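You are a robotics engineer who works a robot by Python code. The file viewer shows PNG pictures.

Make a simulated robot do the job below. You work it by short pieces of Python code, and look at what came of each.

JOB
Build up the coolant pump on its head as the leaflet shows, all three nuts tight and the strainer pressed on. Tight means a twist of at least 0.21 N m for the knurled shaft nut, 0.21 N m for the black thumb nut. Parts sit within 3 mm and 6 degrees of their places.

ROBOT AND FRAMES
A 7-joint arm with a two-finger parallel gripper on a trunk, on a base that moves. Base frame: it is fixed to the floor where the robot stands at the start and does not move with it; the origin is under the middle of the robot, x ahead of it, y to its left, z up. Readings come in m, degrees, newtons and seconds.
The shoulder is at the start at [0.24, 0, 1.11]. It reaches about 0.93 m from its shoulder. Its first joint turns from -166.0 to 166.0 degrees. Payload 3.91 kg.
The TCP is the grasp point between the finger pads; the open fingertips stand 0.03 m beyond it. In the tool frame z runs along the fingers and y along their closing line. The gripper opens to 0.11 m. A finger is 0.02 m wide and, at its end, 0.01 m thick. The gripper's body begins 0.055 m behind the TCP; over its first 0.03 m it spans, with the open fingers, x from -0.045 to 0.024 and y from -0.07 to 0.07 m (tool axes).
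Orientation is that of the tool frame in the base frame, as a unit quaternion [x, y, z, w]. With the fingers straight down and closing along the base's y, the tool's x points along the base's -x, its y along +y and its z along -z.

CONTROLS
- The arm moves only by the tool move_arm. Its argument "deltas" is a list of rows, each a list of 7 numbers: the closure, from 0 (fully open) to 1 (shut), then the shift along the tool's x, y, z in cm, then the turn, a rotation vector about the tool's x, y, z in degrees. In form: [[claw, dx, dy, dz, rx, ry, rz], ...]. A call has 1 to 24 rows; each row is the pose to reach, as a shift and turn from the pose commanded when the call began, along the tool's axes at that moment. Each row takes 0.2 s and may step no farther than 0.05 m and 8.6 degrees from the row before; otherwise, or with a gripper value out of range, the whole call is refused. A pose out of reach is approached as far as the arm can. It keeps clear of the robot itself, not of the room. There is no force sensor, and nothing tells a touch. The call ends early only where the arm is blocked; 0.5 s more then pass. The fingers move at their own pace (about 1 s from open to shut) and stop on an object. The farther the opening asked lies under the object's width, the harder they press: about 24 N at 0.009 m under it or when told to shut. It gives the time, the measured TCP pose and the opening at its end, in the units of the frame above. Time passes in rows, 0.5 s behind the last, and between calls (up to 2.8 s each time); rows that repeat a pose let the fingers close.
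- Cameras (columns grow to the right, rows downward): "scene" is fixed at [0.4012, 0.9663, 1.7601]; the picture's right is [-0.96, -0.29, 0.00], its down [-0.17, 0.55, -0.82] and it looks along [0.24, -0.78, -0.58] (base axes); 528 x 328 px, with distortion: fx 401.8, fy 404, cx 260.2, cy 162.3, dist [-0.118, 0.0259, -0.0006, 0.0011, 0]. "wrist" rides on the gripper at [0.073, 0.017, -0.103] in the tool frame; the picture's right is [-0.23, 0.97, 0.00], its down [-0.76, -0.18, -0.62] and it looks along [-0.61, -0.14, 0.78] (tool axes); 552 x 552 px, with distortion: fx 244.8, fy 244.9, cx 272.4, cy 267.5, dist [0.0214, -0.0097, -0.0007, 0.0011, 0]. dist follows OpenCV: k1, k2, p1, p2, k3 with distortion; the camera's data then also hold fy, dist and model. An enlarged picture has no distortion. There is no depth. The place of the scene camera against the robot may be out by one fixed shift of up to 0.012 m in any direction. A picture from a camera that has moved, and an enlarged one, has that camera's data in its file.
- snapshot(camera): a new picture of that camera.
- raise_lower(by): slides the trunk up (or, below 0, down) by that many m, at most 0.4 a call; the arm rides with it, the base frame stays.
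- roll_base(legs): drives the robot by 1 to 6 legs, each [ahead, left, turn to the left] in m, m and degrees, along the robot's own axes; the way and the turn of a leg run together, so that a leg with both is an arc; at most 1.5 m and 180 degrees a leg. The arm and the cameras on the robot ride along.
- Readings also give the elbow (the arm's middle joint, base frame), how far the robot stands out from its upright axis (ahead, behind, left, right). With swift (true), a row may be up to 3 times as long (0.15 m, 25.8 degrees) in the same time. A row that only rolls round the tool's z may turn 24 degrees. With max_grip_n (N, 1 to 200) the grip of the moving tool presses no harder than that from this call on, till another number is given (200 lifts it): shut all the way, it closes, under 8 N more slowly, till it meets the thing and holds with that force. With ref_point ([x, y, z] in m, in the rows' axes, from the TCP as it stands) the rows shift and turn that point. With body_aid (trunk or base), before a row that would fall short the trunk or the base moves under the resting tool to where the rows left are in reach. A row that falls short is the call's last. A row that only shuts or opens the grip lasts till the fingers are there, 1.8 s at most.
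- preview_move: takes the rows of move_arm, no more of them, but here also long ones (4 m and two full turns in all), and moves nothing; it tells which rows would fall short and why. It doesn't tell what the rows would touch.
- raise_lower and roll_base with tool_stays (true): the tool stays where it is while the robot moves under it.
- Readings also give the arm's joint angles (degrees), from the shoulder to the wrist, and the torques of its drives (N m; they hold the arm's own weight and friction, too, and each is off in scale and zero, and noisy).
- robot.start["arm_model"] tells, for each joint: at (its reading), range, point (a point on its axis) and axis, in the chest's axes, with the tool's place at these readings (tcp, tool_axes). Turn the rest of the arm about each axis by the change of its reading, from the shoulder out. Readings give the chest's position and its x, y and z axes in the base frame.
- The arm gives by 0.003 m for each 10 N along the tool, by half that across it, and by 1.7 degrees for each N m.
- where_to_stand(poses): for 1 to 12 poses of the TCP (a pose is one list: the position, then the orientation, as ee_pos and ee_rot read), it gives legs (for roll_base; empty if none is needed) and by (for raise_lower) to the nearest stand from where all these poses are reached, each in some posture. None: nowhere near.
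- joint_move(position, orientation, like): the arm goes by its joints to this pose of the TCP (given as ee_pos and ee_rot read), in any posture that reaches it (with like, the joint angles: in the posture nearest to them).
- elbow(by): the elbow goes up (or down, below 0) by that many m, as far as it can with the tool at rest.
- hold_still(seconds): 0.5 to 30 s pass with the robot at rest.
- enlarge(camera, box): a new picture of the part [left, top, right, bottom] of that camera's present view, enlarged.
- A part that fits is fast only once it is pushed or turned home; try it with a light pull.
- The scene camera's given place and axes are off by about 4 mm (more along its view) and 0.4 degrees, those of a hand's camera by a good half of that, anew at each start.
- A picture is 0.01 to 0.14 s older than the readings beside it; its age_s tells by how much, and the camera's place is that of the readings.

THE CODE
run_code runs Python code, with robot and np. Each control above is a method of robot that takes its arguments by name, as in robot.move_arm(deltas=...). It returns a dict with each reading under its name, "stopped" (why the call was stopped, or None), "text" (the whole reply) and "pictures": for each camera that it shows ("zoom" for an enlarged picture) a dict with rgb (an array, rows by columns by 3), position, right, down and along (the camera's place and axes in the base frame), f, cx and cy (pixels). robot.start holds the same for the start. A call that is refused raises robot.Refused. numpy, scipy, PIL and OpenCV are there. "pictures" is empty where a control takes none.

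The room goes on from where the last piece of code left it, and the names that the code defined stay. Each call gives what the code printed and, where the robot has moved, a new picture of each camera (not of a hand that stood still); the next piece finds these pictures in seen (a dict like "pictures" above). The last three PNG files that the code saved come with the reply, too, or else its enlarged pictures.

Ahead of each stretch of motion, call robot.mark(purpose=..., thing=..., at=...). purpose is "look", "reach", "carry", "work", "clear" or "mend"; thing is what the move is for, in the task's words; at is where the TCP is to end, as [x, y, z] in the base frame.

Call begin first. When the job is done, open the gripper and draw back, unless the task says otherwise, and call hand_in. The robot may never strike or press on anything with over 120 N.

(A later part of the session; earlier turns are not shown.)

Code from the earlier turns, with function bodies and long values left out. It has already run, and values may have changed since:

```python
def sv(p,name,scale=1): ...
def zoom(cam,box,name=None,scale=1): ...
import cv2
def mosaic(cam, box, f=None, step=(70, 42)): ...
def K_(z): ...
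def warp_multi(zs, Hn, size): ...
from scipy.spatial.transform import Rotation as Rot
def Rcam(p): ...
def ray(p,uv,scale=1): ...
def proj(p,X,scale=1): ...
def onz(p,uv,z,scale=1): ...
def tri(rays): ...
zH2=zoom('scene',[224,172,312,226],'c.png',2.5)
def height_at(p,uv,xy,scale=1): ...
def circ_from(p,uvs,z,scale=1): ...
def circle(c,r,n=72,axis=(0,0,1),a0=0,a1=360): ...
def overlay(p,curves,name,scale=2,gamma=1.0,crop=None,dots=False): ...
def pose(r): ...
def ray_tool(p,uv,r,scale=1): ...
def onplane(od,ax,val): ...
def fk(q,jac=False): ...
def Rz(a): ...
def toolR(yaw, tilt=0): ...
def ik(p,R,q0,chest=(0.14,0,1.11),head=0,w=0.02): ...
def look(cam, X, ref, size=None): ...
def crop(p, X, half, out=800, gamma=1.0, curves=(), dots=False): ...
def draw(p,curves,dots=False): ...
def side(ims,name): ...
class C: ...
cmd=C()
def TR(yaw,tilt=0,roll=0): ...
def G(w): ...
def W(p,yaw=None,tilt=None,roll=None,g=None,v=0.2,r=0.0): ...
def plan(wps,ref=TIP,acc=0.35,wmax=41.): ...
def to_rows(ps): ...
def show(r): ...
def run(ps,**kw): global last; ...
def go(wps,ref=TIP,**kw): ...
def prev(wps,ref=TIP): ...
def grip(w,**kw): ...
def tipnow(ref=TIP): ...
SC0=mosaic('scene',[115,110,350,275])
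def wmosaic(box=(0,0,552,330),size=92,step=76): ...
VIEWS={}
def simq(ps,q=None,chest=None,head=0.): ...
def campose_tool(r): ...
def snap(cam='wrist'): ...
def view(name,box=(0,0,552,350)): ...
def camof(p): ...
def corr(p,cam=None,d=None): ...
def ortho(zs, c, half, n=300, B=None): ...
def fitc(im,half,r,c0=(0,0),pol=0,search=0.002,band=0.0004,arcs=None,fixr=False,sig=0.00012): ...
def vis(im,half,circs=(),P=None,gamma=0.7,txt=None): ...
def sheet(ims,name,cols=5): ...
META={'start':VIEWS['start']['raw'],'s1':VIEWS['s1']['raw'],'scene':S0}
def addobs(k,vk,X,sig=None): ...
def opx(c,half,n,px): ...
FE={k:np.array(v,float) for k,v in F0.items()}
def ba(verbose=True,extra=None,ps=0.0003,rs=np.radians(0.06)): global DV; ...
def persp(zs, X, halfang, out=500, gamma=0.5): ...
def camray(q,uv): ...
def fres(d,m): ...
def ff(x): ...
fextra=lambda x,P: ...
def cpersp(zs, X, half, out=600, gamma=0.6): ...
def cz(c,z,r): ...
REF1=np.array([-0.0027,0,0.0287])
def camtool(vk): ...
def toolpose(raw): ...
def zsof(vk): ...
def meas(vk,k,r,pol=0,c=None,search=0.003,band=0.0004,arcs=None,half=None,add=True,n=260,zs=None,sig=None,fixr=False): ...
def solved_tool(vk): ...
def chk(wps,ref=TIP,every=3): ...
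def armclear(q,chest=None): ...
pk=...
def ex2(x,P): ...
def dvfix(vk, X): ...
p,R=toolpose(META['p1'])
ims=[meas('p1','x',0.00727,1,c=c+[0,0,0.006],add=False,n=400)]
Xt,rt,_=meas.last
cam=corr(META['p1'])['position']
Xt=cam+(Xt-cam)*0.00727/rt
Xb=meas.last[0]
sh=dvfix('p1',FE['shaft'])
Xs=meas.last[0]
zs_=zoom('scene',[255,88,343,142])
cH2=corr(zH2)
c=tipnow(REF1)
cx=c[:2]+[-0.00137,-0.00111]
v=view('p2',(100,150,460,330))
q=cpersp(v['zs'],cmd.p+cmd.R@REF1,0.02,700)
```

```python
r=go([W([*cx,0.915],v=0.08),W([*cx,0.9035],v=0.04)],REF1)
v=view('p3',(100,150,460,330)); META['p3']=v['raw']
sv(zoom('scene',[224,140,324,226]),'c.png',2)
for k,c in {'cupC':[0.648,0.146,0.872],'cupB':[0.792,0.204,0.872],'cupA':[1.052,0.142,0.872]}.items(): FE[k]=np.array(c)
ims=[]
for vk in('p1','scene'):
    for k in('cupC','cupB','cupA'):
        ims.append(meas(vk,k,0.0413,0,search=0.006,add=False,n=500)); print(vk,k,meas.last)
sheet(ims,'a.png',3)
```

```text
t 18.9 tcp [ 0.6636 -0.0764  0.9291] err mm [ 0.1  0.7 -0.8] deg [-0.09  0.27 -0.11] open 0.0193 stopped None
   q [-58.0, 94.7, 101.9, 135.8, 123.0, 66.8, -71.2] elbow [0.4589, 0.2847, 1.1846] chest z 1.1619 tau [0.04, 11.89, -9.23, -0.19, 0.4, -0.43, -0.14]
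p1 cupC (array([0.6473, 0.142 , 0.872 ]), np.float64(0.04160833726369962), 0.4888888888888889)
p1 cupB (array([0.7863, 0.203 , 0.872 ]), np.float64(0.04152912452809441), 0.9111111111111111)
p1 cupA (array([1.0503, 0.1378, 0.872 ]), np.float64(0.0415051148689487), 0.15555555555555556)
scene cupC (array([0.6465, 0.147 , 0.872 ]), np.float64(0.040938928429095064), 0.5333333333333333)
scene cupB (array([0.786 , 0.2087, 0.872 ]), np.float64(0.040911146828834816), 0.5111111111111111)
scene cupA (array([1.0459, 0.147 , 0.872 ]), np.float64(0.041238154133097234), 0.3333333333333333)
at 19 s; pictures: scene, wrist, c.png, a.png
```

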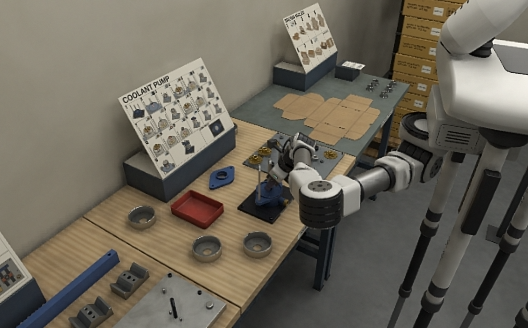

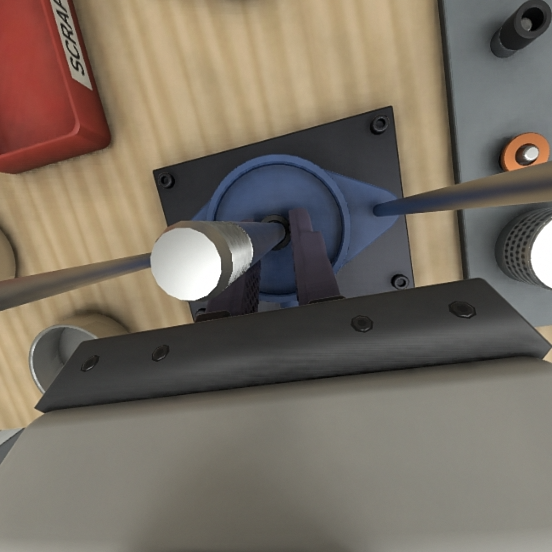

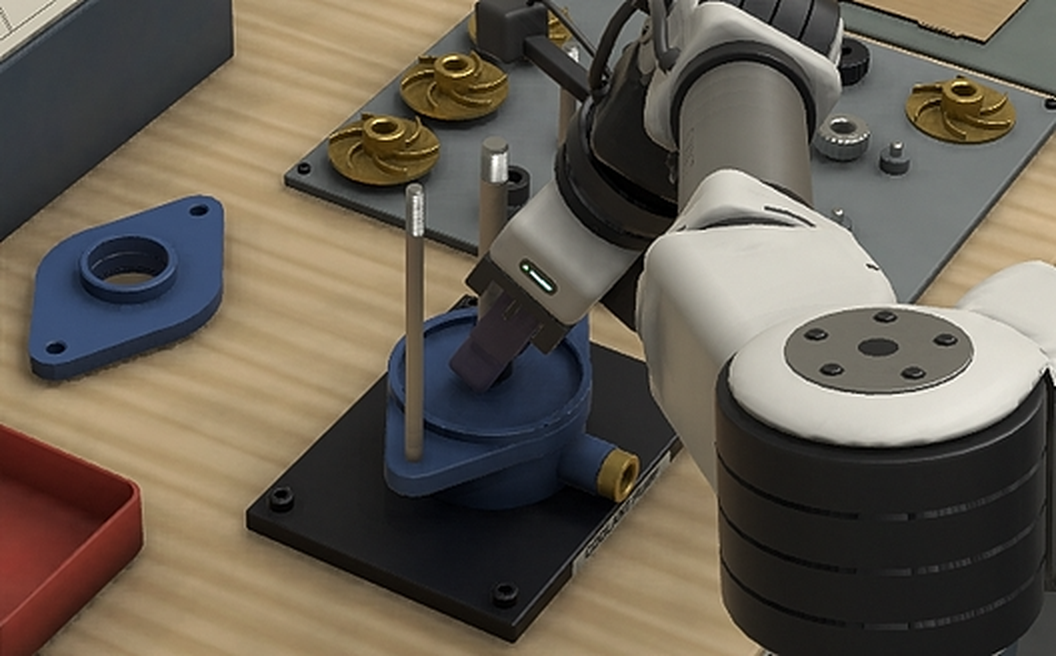

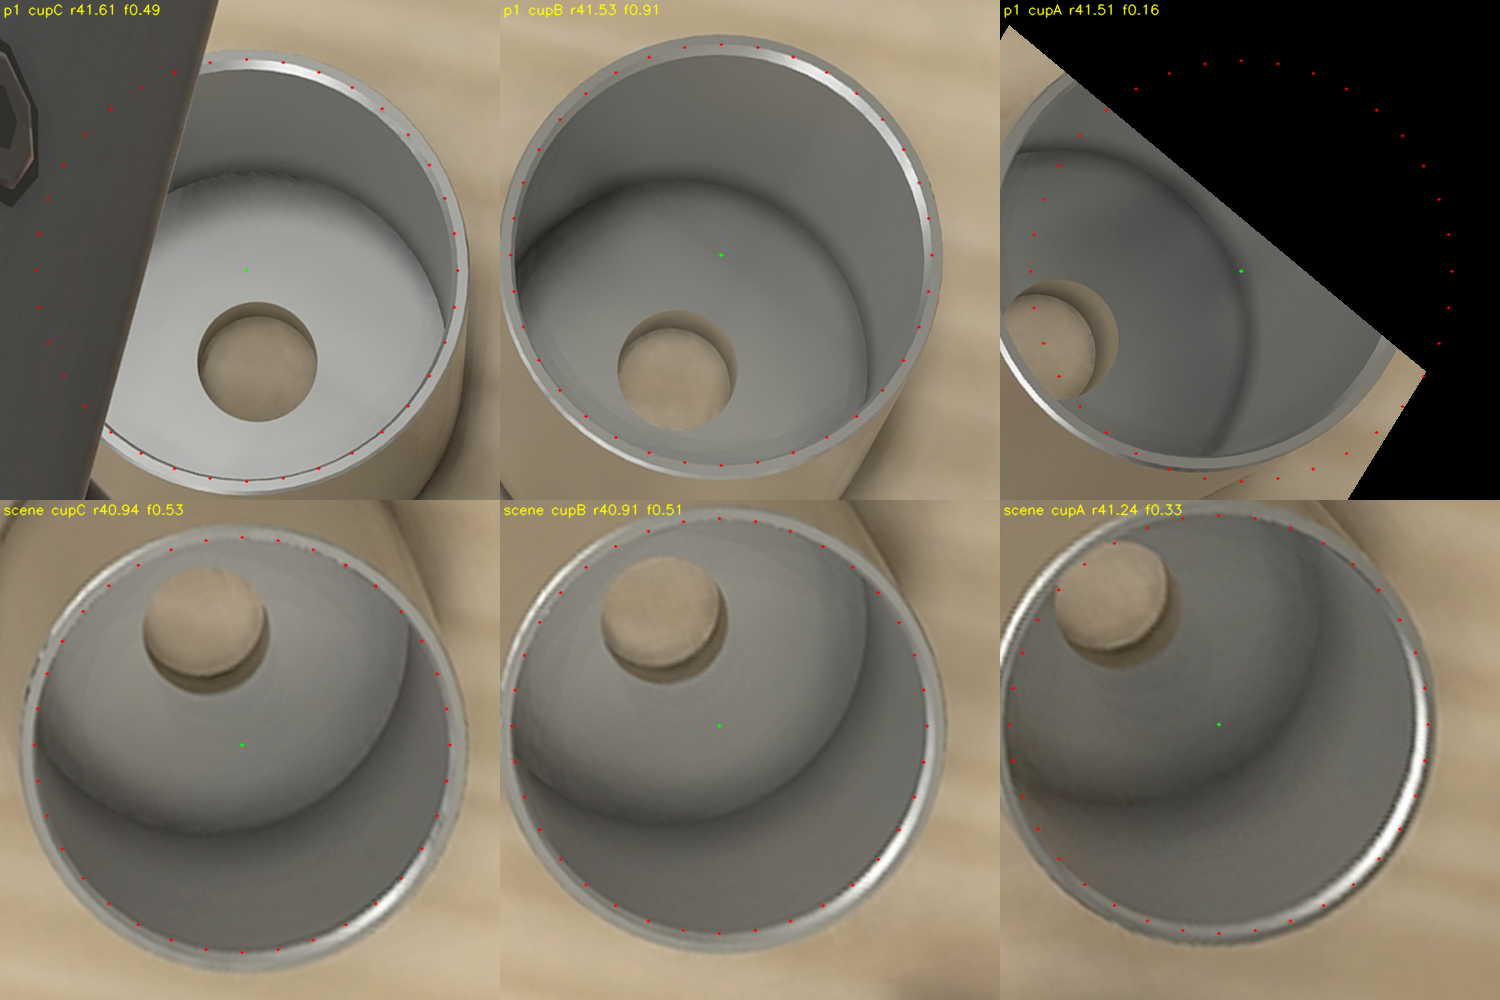

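```python
for vk in('p1','scene'):
    for k in('cupC','cupB'): meas(vk,k,0.0413,0,search=0.006,n=500)
meas('scene','cupA',0.0413,0,search=0.006,n=500,add=False); 
def ex3(x,P): return np.r_[ex2(x,P),(P['cupC'][2]-P['cupB'][2])/0.0002]
ba(extra=ex3,ps=0.0009,rs=np.radians(0.12),verbose=False)
for k in('cupC','cupB','shaft','rodL','rodR','pegA'): print(k,FE[k])
U=np.array([np.cos(np.radians(-15)),np.sin(np.radians(-15)),0]); V=np.array([-U[1],U[0],0]); Z=np.array([0,0,1.])
REFC=np.array([0.0091,0,0.0187])
robot.mark(purpose='clear',thing='first black sleeve',at=list(cmd.p-0.04*U+0.07*Z))
grip(0.032)
c=tipnow(REFC); cc=FE['cupC']
wp=[W(c-0.045*U+0.065*Z,r=0.025,v=0.15),W(c-0.06*U+0.10*V+0.055*Z,g=G(0.07),r=0.04),W(cc+[0,0,0.065],g=0,r=0.025),W(cc+[0,0,0.030],v=0.1)]
chk(wp,REFC)
```

```text
cupC [0.6477 0.1441 0.8689]
cupB [0.7881 0.2057 0.8689]
shaft [ 0.6755 -0.0789  1.0202]
rodL [ 0.692  -0.0173  1.035 ]
rodR [ 0.6591 -0.1407  1.035 ]
pegA [ 0.5554 -0.2955  0.8621]
t 19.7 tcp [ 0.6636 -0.0764  0.9291] err mm [ 0.1  0.7 -0.8] deg [-0.09  0.27 -0.11] open 0.0326 stopped None
   q [-58.0, 94.7, 101.9, 135.8, 123.0, 66.8, -71.2] elbow [0.4589, 0.2847, 1.1846] chest z 1.1619 tau [-0.3, 12.21, -9.25, -0.09, 0.48, -0.35, -0.15]
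0 [ 0.66  -0.076  0.935] [-58.  95. 101. 137. 122.  67. -72.] [0.458 0.287 1.188] clear 0.149
3 [ 0.623 -0.054  0.992] [-67. 100.  91. 144. 112.  69. -69.] [0.412 0.311 1.226] clear 0.215
6 [0.631 0.055 0.977] [-86.  99.  94. 141. 109.  59. -48.] [0.303 0.352 1.217] clear 0.222
9 [0.631 0.146 0.935] [-96.  96. 102. 134. 107.  51. -29.] [0.237 0.36  1.195] clear 0.259
11 [0.631 0.148 0.911] [-96.  94. 105. 133. 111.  50. -30.] [0.239 0.361 1.18 ] clear 0.254
12 rows: every row is in reach
at 20 s; pictures: scene, wrist
```

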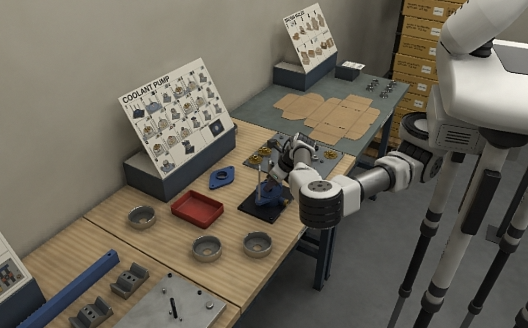

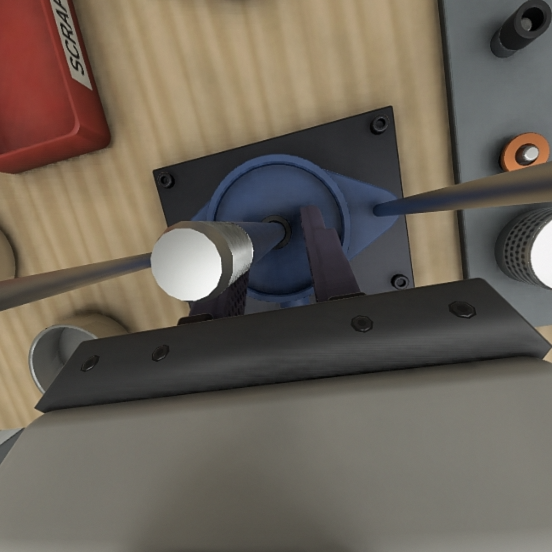

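```python
robot.mark(purpose='reach',thing='first stage cup',at=list(cc-cmd.R@REFC))
wp=[W(c-0.038*U+0.060*Z,r=0.02,v=0.15),W(c-0.052*U+0.10*V+0.055*Z,g=G(0.07),r=0.04),W(cc+[0,0,0.060],g=0,r=0.025),W(cc+[0,0,0.02],v=0.1),W(cc+[0,0,0.0005],v=0.06)]
go(wp,REFC)
v=view('c1'); META['c1']=v['raw']
p,R=toolpose(v['raw']); cr=p+R@REFC
im=meas('c1','x',0.0416,0,c=cr,add=False,search=0.004,n=700); print(meas.last,cr,R.T@(meas.last[0]-p)); side([im],'a.png')
```

```text
t 22.7 tcp [0.6304 0.1489 0.8811] err mm [-0.9  0.4 -0.3] deg [-0.22 -0.05  0.23] open 0.1101 stopped None
   q [-95.3, 91.1, 108.7, 131.9, 116.2, 49.2, -30.0] elbow [0.2403, 0.3605, 1.1602] chest z 1.1614 tau [-0.66, 12.5, -9.21, 1.09, 0.17, -0.76, -0.11]
(array([0.6487, 0.1438, 0.869 ]), np.float64(0.04165115381478069), 0.4666666666666667) [0.6479 0.1456 0.869 ] [0.0102 0.0016 0.0193]
at 23 s; pictures: scene, wrist, a.png
```

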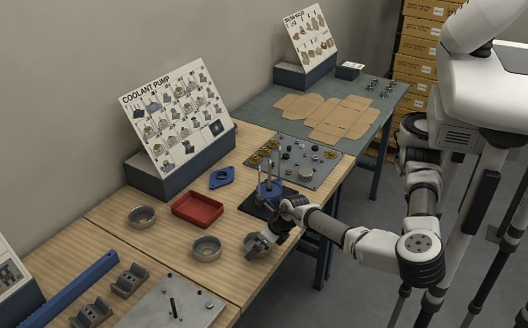

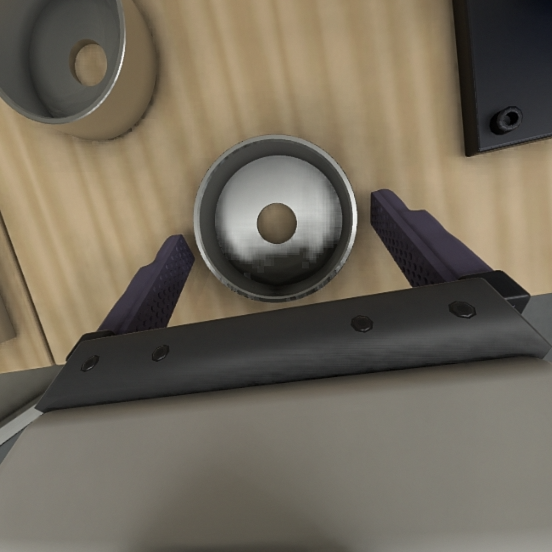

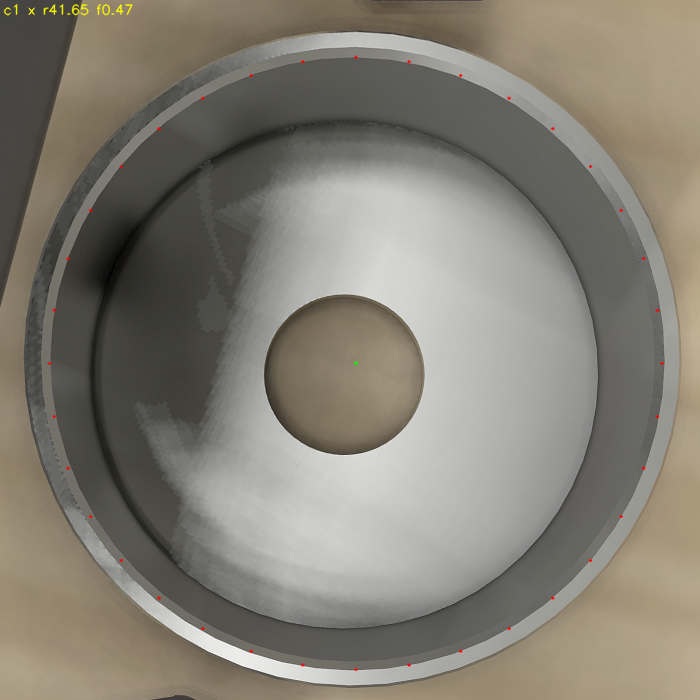

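```python
grip(0.074)
SH=FE['shaft'].copy()
robot.mark(purpose='carry',thing='first stage cup',at=list(np.array([*SH[:2],0.920])-cmd.R@REFC))
c=tipnow(REFC); ax=np.array([0.6747,-0.0803])
wp=[W(c+[0,0,0.05],v=0.15,r=0.03),W([0.66,0.06,1.078],r=0.06),W([*ax,1.078],r=0.015),W([*ax,1.058],v=0.08)]
chk(wp,REFC); go(wp,REFC)
v=view('p4'); META['p4']=v['raw']
p,R=toolpose(v['raw']); cr=p+R@REFC
side([vis(ortho(v['zs'],cr,0.05,700),0.05),vis(ortho(v['zs'],SH,0.02,700),0.02)],'a.png')
```

```text
t 23.5 tcp [0.6302 0.1489 0.8812] err mm [-1.1  0.4 -0.2] deg [-0.22 -0.05  0.23] open 0.0883 stopped None
   q [-95.3, 91.2, 108.7, 131.9, 116.2, 49.2, -30.0] elbow [0.2403, 0.3605, 1.1602] chest z 1.1614 tau [-0.48, 12.44, -9.37, 0.53, 0.13, -0.68, -0.11]
0 [0.631 0.148 0.888] [-95.  92. 108. 132. 115.  50. -30.] [0.241 0.361 1.162] clear 0.250
3 [0.634 0.129 0.969] [-95.  99.  96. 136. 103.  54. -32.] [0.246 0.357 1.214] clear 0.257
6 [0.642 0.071 1.065] [-89. 107.  81. 137.  90.  61. -39.] [0.281 0.342 1.27 ] clear 0.280
9 [ 0.654 -0.035  1.09 ] [-72. 114.  79. 136.  90.  63. -57.] [0.373 0.299 1.314] clear 0.271
12 [ 0.658 -0.076  1.07 ] [-63. 115.  83. 136.  94.  62. -66.] [0.416 0.273 1.32 ] clear 0.253
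13 rows: every row is in reach
t 26.5 tcp [ 0.6589 -0.0752  1.0692] err mm [ 0.6  0.7 -0.7] deg [-0.32  0.07  0.2 ] open 0.0883 stopped None
   q [-62.5, 108.8, 80.8, 135.5, 96.5, 68.8, -65.1] elbow [0.4271, 0.285, 1.2815] chest z 1.1617 tau [-0.73, 11.12, -10.29, -3.73, 0.84, -0.67, -0.15]
at 26 s; pictures: scene, wrist, a.png
```

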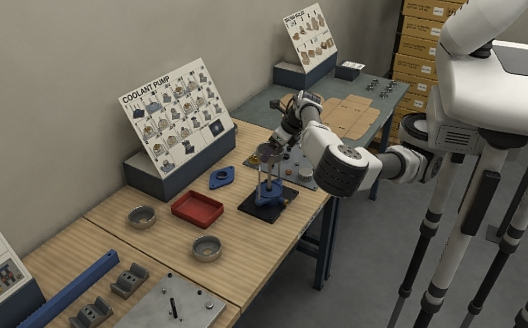

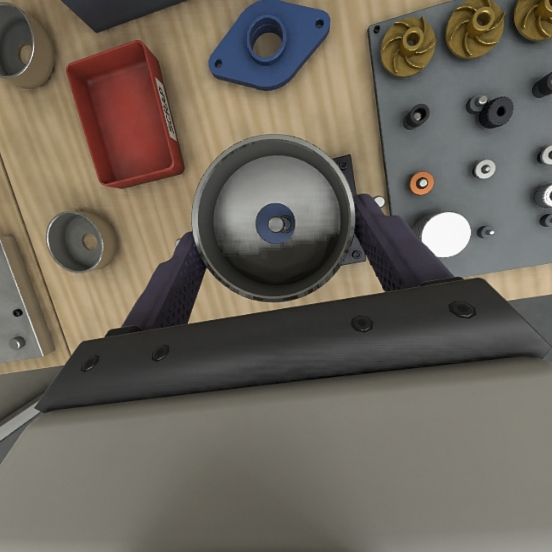

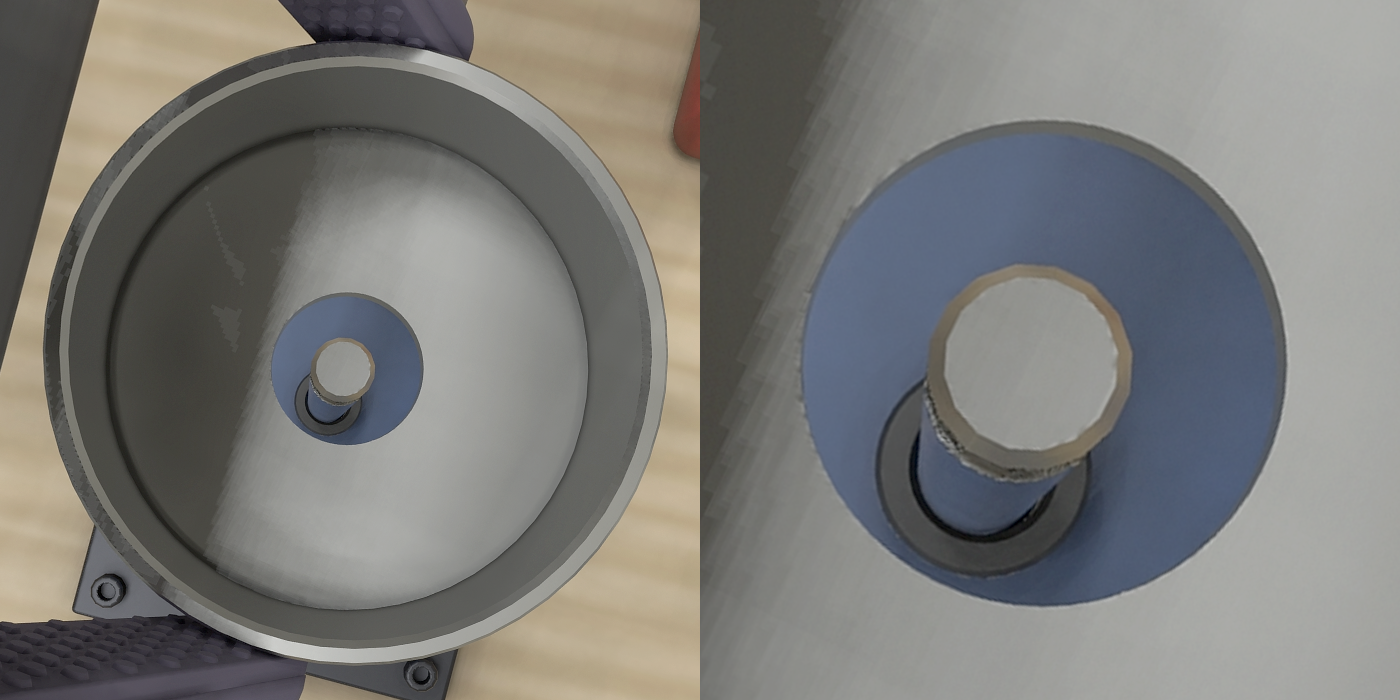

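```python
def fit3(vk,c,r,pol=0,**kw):
    im=meas(vk,'x',r,pol,c=c,add=False,**kw); return meas.last+(im,)
def rescale(vk,X,rfit,rtrue):
    cam=corr(META[vk])['position']; return cam+(X-cam)*rtrue/rfit
cam=corr(META['p4'])['position']
Xo,ro,fo,i1=fit3('p4',cr+[0.0006,-0.0003,0],0.0446,0,n=900,search=0.001,band=0.0003)
Xi,ri,fi,i2=fit3('p4',Xo,0.0413,1,n=900,search=0.0005,band=0.0004)
Xf,rf,ff_,i3=fit3('p4',Xi-[0,0,0.027],0.0413,-1,n=900,search=0.001,band=0.0006,arcs=[(-100,90)])
Xh,rh,fh,i4=fit3('p4',Xi-[0,0,0.027],0.013,0,n=450,search=0.001,band=0.0003)
Xs,rs,fs,i5=fit3('p4',SH,0.0049,-1,n=450,search=0.002,band=0.0003)
for a in((Xo,ro,fo),(Xi,ri,fi),(Xf,rf,ff_),(Xh,rh,fh),(Xs,rs,fs)): print(np.round(a[0],5),round(a[1]*1e3,2),a[2])
print('rim in tool',R.T@(Xo-p),cam)
sheet([cv2.resize(i,(450,450)) for i in(i1,i2,i3,i4,i5)],'a.png',3)
sv(zoom('scene',[224,125,312,180]),'c.png',2)
```

```text
[ 0.6748 -0.0806  1.057 ] 44.61 0.6888888888888889
[ 0.6748 -0.0806  1.057 ] 40.96 0.8333333333333334
[ 0.6747 -0.0805  1.03  ] 41.38 0.984375
[ 0.6747 -0.0805  1.03  ] 13.08 0.9444444444444444
[ 0.6744 -0.0797  1.0202] 4.95 1.0
rim in tool [0.0099 0.0002 0.0191] [ 0.6679 -0.0943  1.1912]
at 26 s; pictures: a.png, c.png
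```

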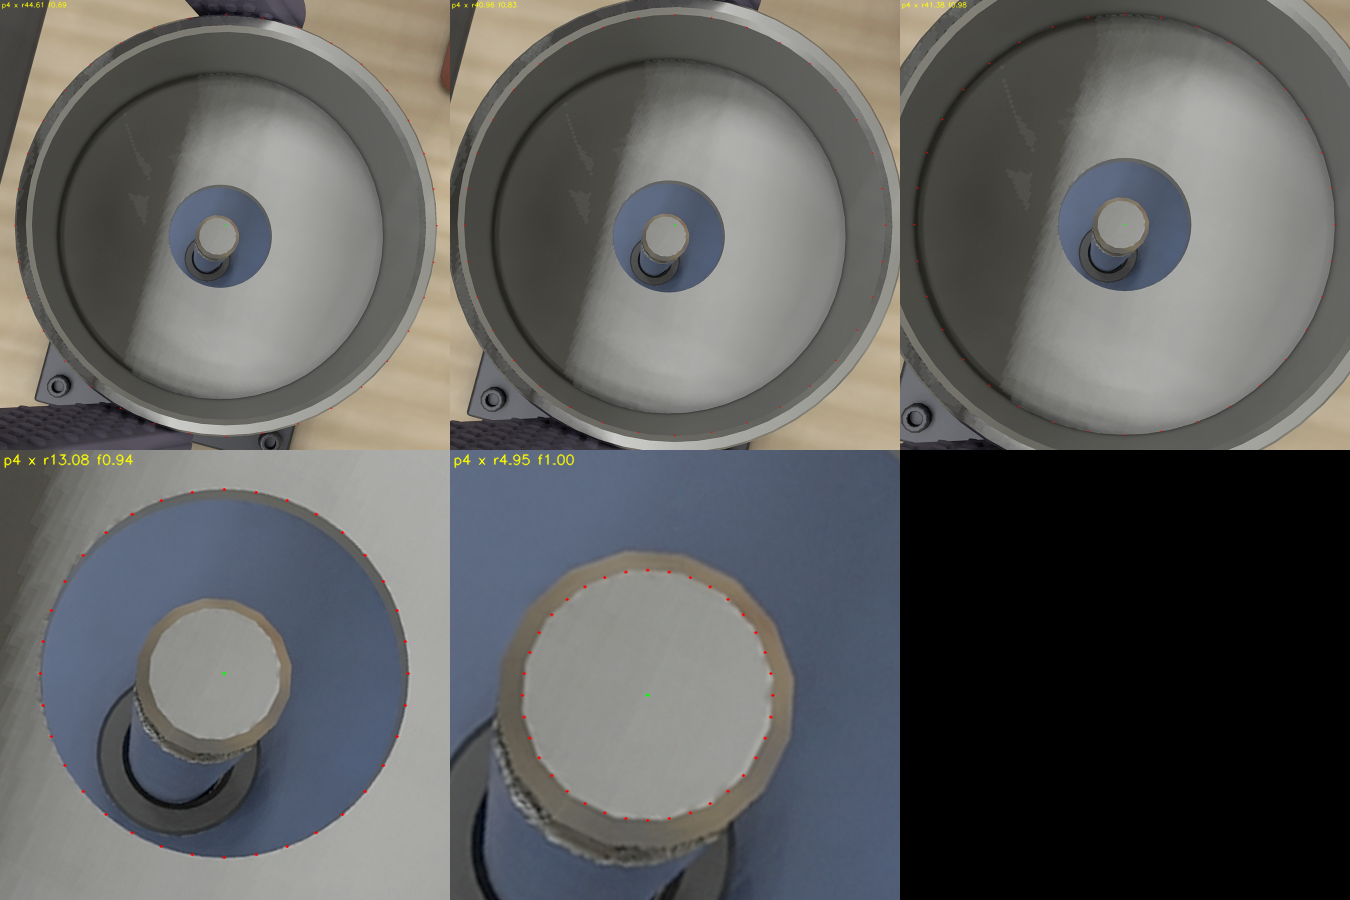

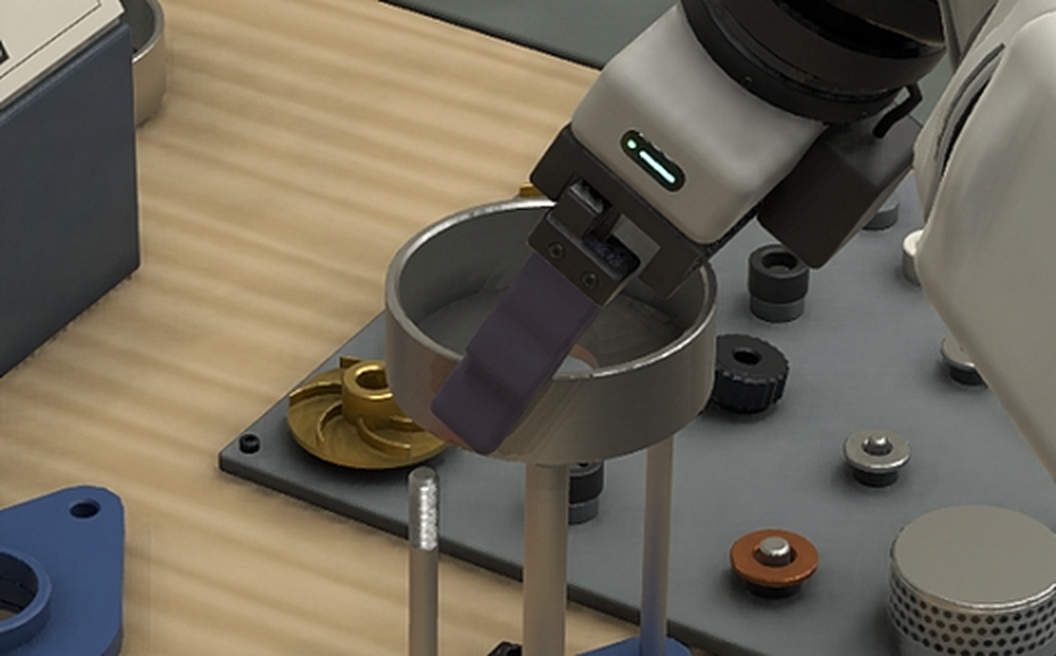

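```python
ims=[]
for vk,arcs in(('p3',[(-100,80)]),('p1',[(-100,60)]),('scene',None)):
    for z in(0.896,):
        X,rr,f_,im=fit3(vk,[*SH[:2],z],0.0425,0,n=700,search=0.003,band=0.0005,arcs=arcs); ims.append(im); print(vk,X,rr,f_)
sheet(ims,'a.png',3)
q=cpersp(SC0,[*SH[:2],0.895],0.06,900); side([draw(q,[cz(SH,0.8963,0.0446),cz(SH,0.8913,0.0446),cz(SH,0.8913,0.0413),cz(SH,0.8913,0.006)],True)],'b.png')
```

```text
p3 [ 0.6756 -0.0786  0.896 ] 0.0424364256077902 0.85
p1 [ 0.6746 -0.0789  0.896 ] 0.040780194092944304 0.8888888888888888
scene [ 0.6746 -0.0767  0.896 ] 0.04306482839588904 0.26666666666666666
at 26 s; pictures: b.png
```

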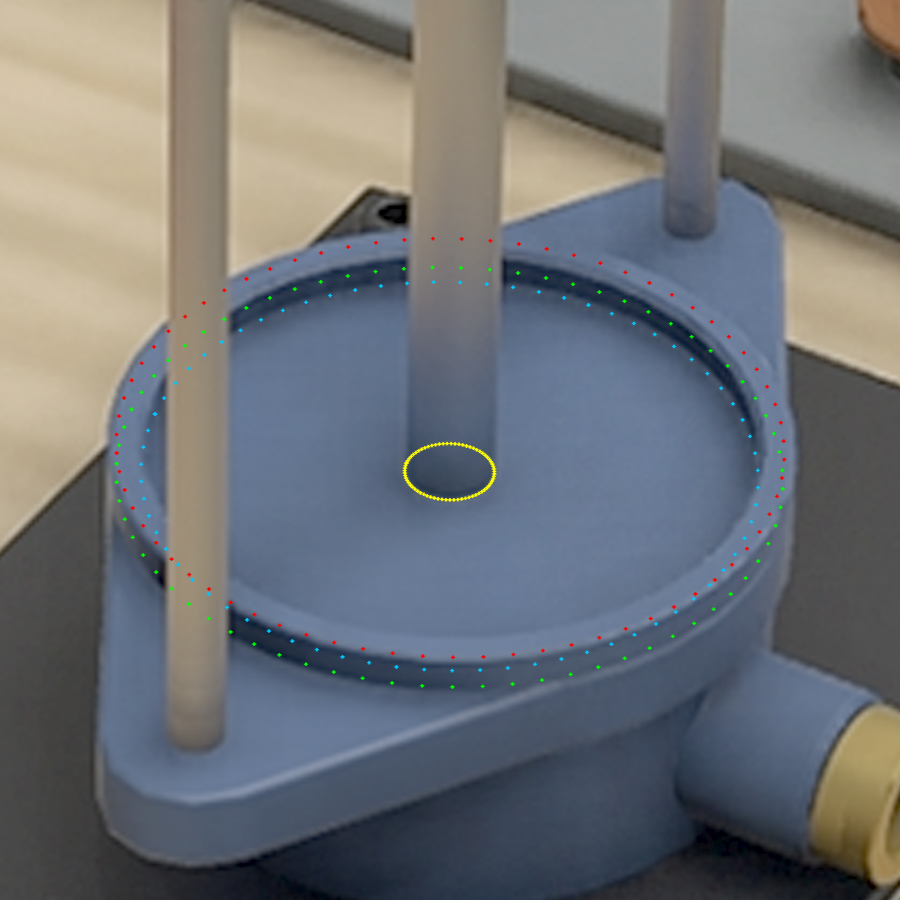

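```python
c=tipnow(REFC); cx=c[:2]+[-0.0003,0.0008]
go([W([*cx,1.045],v=0.05),W([*cx,0.945],v=0.09),W([*cx,0.932],v=0.04)],REFC)
v=view('p5'); META['p5']=v['raw']
p,R=toolpose(v['raw']); cr=p+R@np.array([0.0099,0.0002,0.0191])
Xh,rh,fh,i4=fit3('p5',cr-[0,0,0.027],0.013,0,n=600,search=0.001,band=0.0003,arcs=[(-130,40)])
Xs,rs,fs,i5=fit3('p5',[*SH[:2],0.9033],0.0073,1,n=600,search=0.002,band=0.0003,arcs=[(-170,0)])
Xt,rt,ft,i6=fit3('p5',SH,0.0049,-1,n=600,search=0.002,band=0.0003)
print(cr,Xh,rh,fh,Xs,rs,fs,Xt,rt); side([i4,i5,i6],'a.png')
sv(zoom('scene',[224,160,312,215]),'c.png',2)
```

```text
t 28.8 tcp [ 0.6578 -0.0748  0.9431] err mm [-0.2  0.3 -0.8] deg [-0.32  0.07  0.2 ] open 0.0883 stopped None
   q [-58.5, 99.3, 100.9, 137.3, 120.1, 64.6, -73.1] elbow [0.4567, 0.2877, 1.2133] chest z 1.1617 tau [0.16, 12.27, -10.35, -0.46, 0.89, -0.37, -0.19]
[ 0.676  -0.078   0.9318] [ 0.676  -0.0779  0.9048] 0.013031655598861642 0.8421052631578947 [ 0.6758 -0.0781  0.9033] 0.007222612113537666 0.9122807017543859 [ 0.6757 -0.0779  1.0202] 0.0050616619497479655
at 29 s; pictures: scene, wrist, a.png, c.png
```

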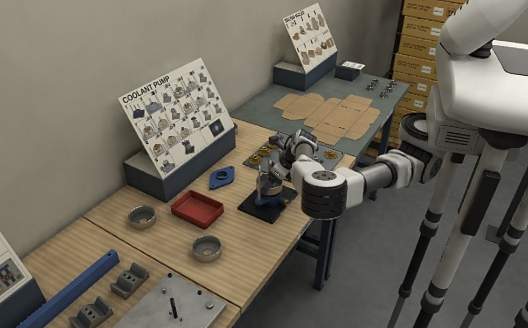

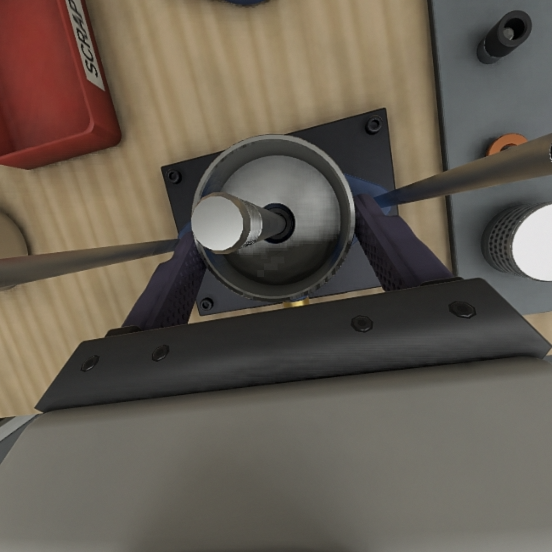

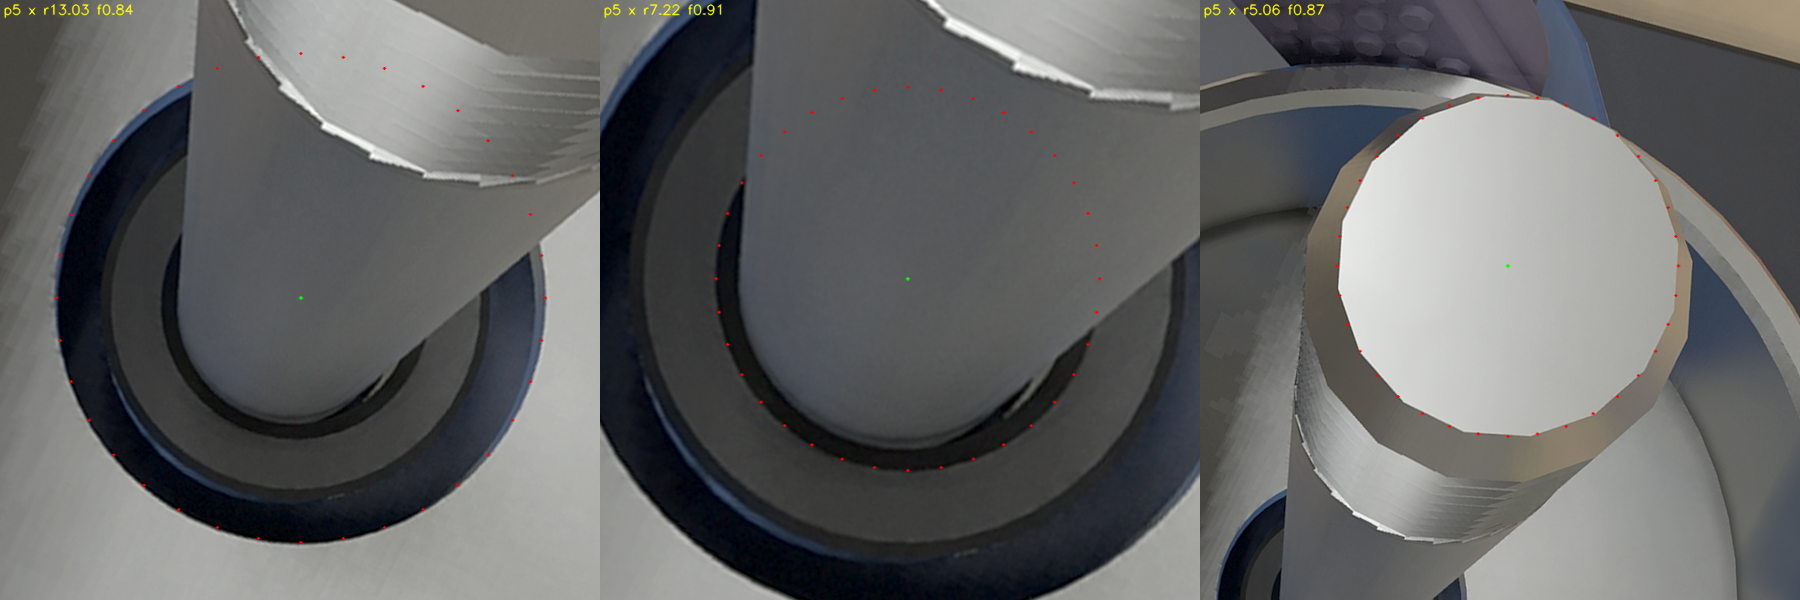

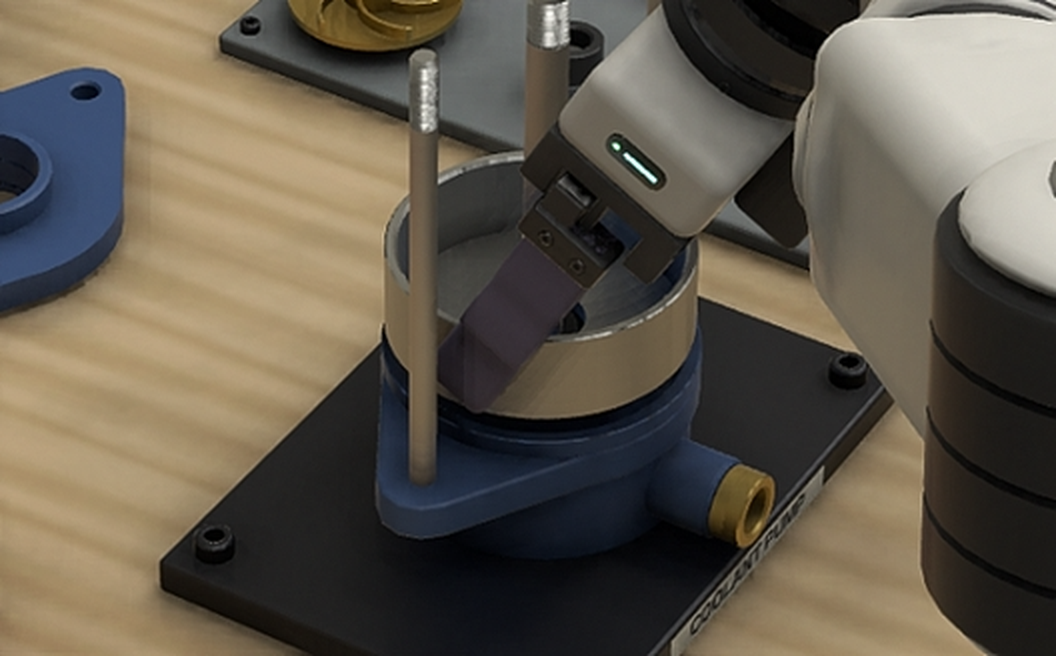

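```python
cx=cx+[-0.0002,-0.0001]
go([W([*cx,0.9232],v=0.02)],REFC)
zz=zoom('scene',[224,160,312,215]); q=corr(zz)
side([draw(crop(q,[*SH[:2],0.91],130,900,0.7),[cz(SH,0.9245,0.0446),cz(SH,0.8965,0.0446)],True)],'a.png')
```

```text
t 29.6 tcp [ 0.6585 -0.0735  0.9359] err mm [0.7 1.7 0.8] deg [-0.33 -0.04  0.2 ] open 0.0883 stopped None
   q [-58.2, 98.5, 102.0, 137.2, 121.7, 64.6, -73.6] elbow [0.4568, 0.2854, 1.2061] chest z 1.1619 tau [0.1, 11.24, -7.99, 0.37, 0.09, -0.29, -0.14]
at 30 s; pictures: scene, wrist, a.png
```

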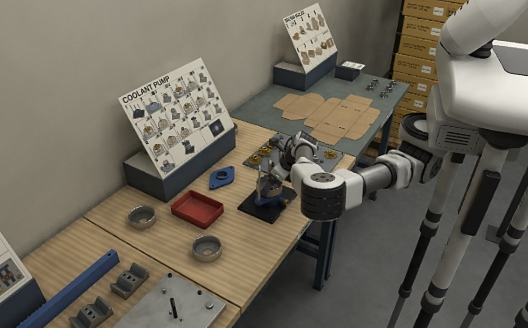

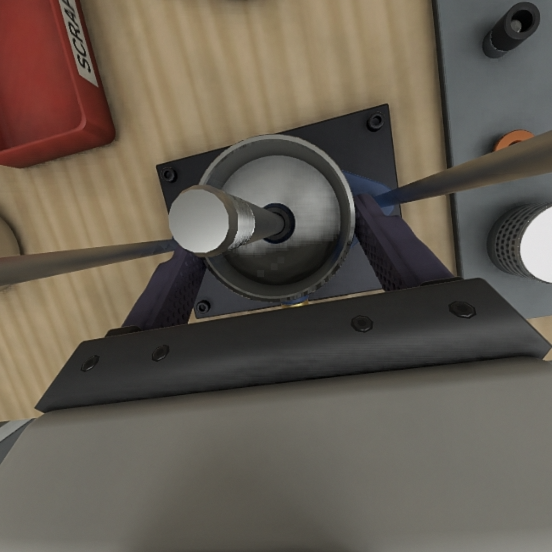

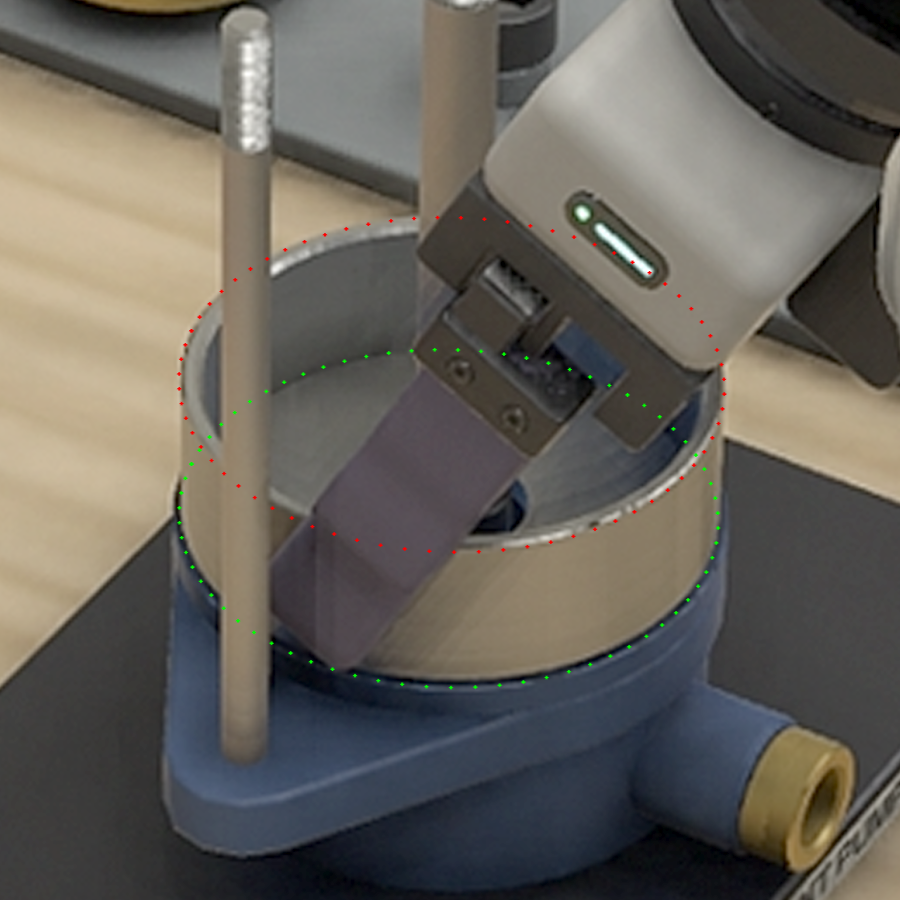

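```python
REFI=np.array([-0.0015,0,0.0245])
robot.mark(purpose='clear',thing='first stage cup',at=list(cmd.p-0.033*U+0.055*Z))
grip(0.0945)
c=tipnow(REFI); ci=FE['imp4']
wp=[W(c-0.020*U+0.030*Z,v=0.1,r=0.01),W(c-0.034*U+0.058*Z,r=0.012,v=0.15),W(c-0.06*U-0.13*V+0.055*Z,g=G(0.06),r=0.05),W(ci+[0,0,0.05],g=G(0.036),r=0.025),W(ci+[0,0,0.014],v=0.1)]
chk(wp,REFI)
robot.mark(purpose='reach',thing='first impeller',at=list(ci-cmd.R@REFI))
go(wp,REFI)
v=view('i1'); META['i1']=v['raw']
p,R=toolpose(v['raw'])
X,rr,f_,im=fit3('i1',ci,0.00725,0,n=600); print(X,rr,f_,'need',X-(p+R@REFI))
side([im,cpersp(v['zs'],ci,0.04,600)['rgb']],'a.png')
zz=zoom('scene',[224,160,312,215]); q=corr(zz)
side([draw(crop(q,[*SH[:2],0.91],130,800,0.7),[cz(SH,0.9245,0.0446),cz(SH,0.8965,0.0446)],True)],'b.png')
```

```text
t 30.5 tcp [ 0.6567 -0.0741  0.934 ] err mm [-1.1  1.1 -1.1] deg [0.27 0.11 0.22] open 0.0942 stopped None
   q [-57.9, 98.5, 102.3, 137.1, 121.8, 64.9, -73.8] elbow [0.459, 0.2858, 1.2065] chest z 1.1617 tau [-0.19, 12.62, -9.14, -0.67, 0.41, -0.28, -0.12]
0 [ 0.654 -0.074  0.94 ] [-58.  99. 102. 138. 121.  65. -74.] [0.456 0.286 1.21 ] clear 0.157
3 [ 0.619 -0.079  0.993] [-61. 104.  92. 144. 112.  68. -76.] [0.438 0.29  1.246] clear 0.213
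6 [ 0.57  -0.182  0.988] [-39. 104.  93. 145. 114.  79. -97.] [0.534 0.192 1.246] clear 0.228
9 [ 0.538 -0.288  0.966] [ -15.  101.   98.  137.  116.   86. -110.] [0.59  0.057 1.228] clear 0.212
12 [ 0.509 -0.395  0.941] [   5.   97.  101.  122.  116.   89. -115.] [ 0.593 -0.066  1.202] clear 0.183
15 [ 0.502 -0.42   0.9  ] [  10.   94.  105.  117.  120.   87. -117.] [ 0.588 -0.097  1.176] clear 0.161
16 rows: every row is in reach
t 34.4 tcp [ 0.5015 -0.4185  0.8987] err mm [-0.2  1.1 -0.8] deg [-0.03 -0.08 -0.07] open 0.0361 stopped None
   q [9.9, 93.8, 105.0, 117.5, 120.3, 87.2, -116.5] elbow [0.5892, -0.0944, 1.1762] chest z 1.1596 tau [0.11, 14.96, -9.78, -0.94, 0.55, 0.11, -0.17]
[ 0.5115 -0.4225  0.8634] 0.007181948578599308 1.0 need [-0.0006 -0.0011 -0.013 ]
at 34 s; pictures: scene, wrist, a.png, b.png
```

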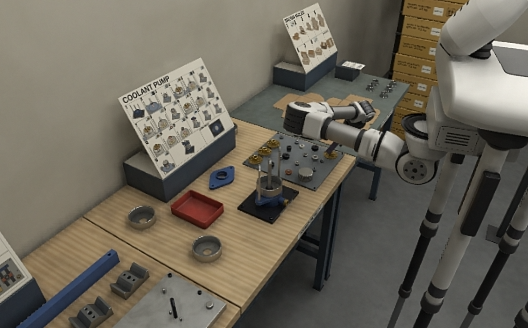

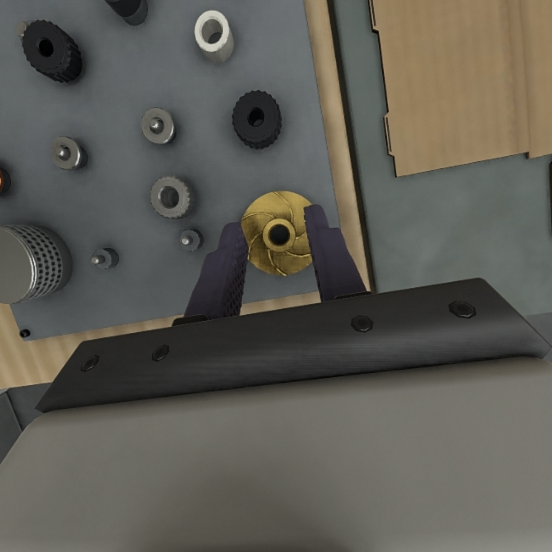

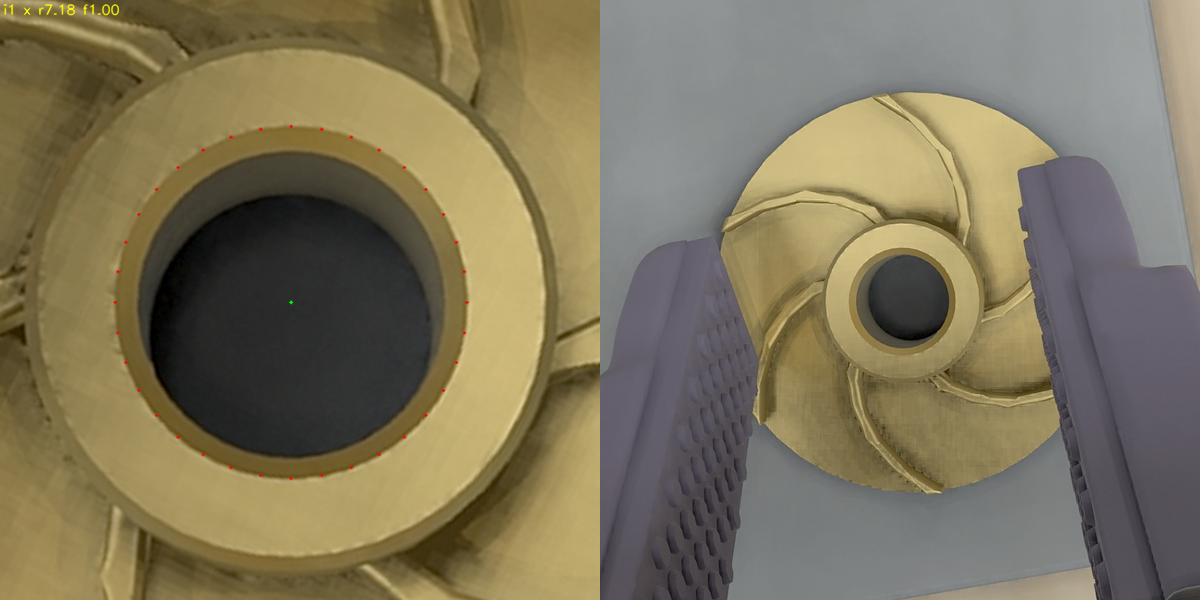

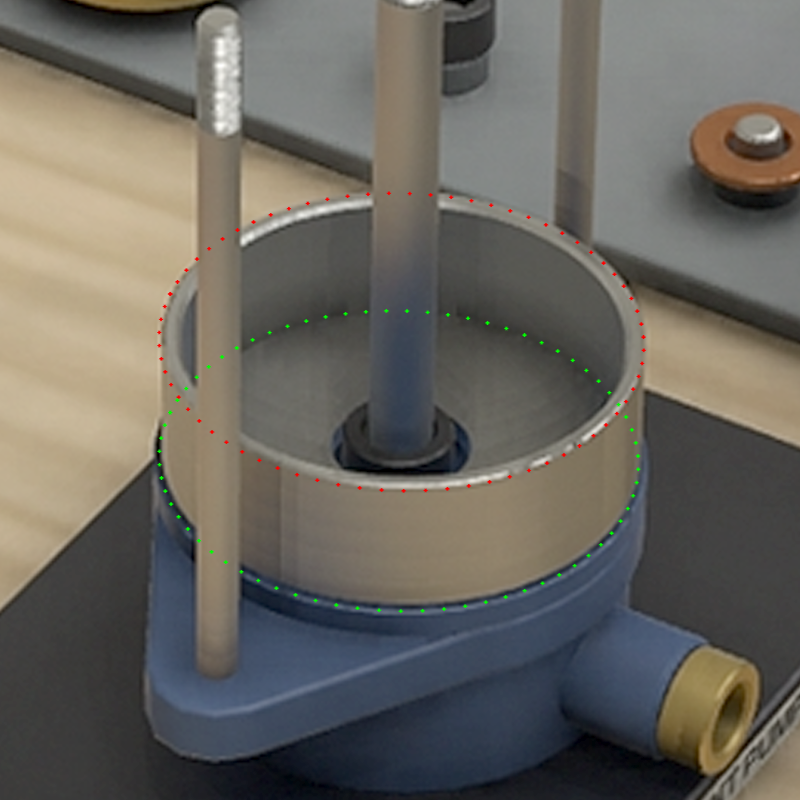

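```python
go([W(tipnow(REFI)+[-0.0006,-0.0011,-0.0132],v=0.05,g=G(0.032))],REFI)
grip(0.010)
robot.mark(purpose='carry',thing='first impeller',at=list(np.array([*SH[:2],0.920])-cmd.R@REFI))
c=tipnow(REFI); ax=np.array([0.6748,-0.0798])
wp=[W(c+[0,0,0.05],v=0.15,r=0.03),W([0.615,-0.19,1.068],r=0.06),W([*ax,1.066],r=0.012),W([*ax,1.044],v=0.08)]
chk(wp,REFI); go(wp,REFI)
def bore_check(vk,ref,H,rch=0.0072,rb=0.00635,tgt='shaft',rt=0.00495,box=(180,140,380,330),tarcs=None,barcs=[(0,200)]):
    v=view(vk,box); META[vk]=v['raw']; p,R=toolpose(v['raw']); c=p+R@ref
    X,rr,f1,i1=fit3(vk,c,rch,0,n=450,search=0.002,band=0.0003); Xt=rescale(vk,X,rr,rch)
    Xb,r2,f2,i2=fit3(vk,Xt-[0,0,H-0.001],rb,0,n=450,search=0.001,band=0.0002,arcs=barcs)
    Xs,r3,f3,i3=fit3(vk,FE[tgt],rt,0,n=450,search=0.002,band=0.0002,arcs=tarcs or [(-30,180)],fixr=True)
    side([i1,i2,i3],'a.png')
    print('top',Xt,'in tool',R.T@(Xt-p),'bottom-top',(Xb-Xt)*1e3,'target',Xs,'offset to target',(Xs-Xb)*1e3,f1,f2,f3)
    return Xt,Xb,Xs
Xt,Xb,Xs=bore_check('p6',REFI,0.016)
```

```text
t 36.3 tcp [ 0.5001 -0.4197  0.8848] err mm [-1.   1.  -1.5] deg [-0.03 -0.08 -0.07] open 0.0325 stopped None
   q [10.5, 92.7, 106.4, 116.9, 121.8, 86.6, -117.1] elbow [0.5879, -0.0989, 1.1681] chest z 1.1597 tau [-0.37, 15.09, -9.65, -0.31, 0.48, 0.13, -0.15]
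t 37.1 tcp [ 0.5    -0.4195  0.8851] err mm [-1.1  1.2 -1.2] deg [-0.03 -0.08 -0.07] open 0.0212 stopped None
   q [10.4, 92.7, 106.3, 116.9, 121.8, 86.7, -117.1] elbow [0.5879, -0.0989, 1.1681] chest z 1.1597 tau [-0.21, 14.91, -9.65, -0.44, 0.5, 0.02, -0.16]
0 [ 0.501 -0.421  0.892] [  10.   93.  106.  117.  121.   87. -117.] [ 0.587 -0.098  1.169] clear 0.155
3 [ 0.517 -0.384  0.96 ] [   2.   99.   98.  124.  114.   89. -113.] [ 0.594 -0.049  1.211] clear 0.193
6 [ 0.556 -0.296  1.019] [ -17.  104.   89.  133.  108.   87. -104.] [0.584 0.066 1.247] clear 0.236
9 [ 0.597 -0.207  1.074] [-37. 106.  78. 137. 100.  85. -88.] [0.537 0.179 1.263] clear 0.269
12 [ 0.647 -0.109  1.089] [-55. 101.  74. 135.  98.  82. -69.] [0.47  0.268 1.238] clear 0.264
15 [ 0.665 -0.077  1.066] [-59.  98.  78. 134. 101.  79. -63.] [0.45  0.289 1.217] clear 0.247
16 rows: every row is in reach
t 40.8 tcp [ 0.6652 -0.075   1.0661] err mm [ 0.6  2.1 -0.1] deg [-0.03 -0.08 -0.07] open 0.0212 stopped None
   q [-60.0, 98.1, 77.6, 134.7, 101.2, 79.0, -62.6] elbow [0.4455, 0.2901, 1.2179] chest z 1.1593 tau [0.19, 12.05, -9.51, -2.76, 0.52, -0.5, -0.14]
top [ 0.6758 -0.079   1.0436] in tool [-0.0006  0.0002  0.0251] bottom-top [ -0.0272  -0.0085 -15.    ] target [ 0.6758 -0.0793  1.0202] offset to target [-0.0292 -0.2654 -8.356 ] 0.9222222222222223 0.9850746268656716 0.8714285714285714
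at 41 s; pictures: scene, wrist, a.png
```

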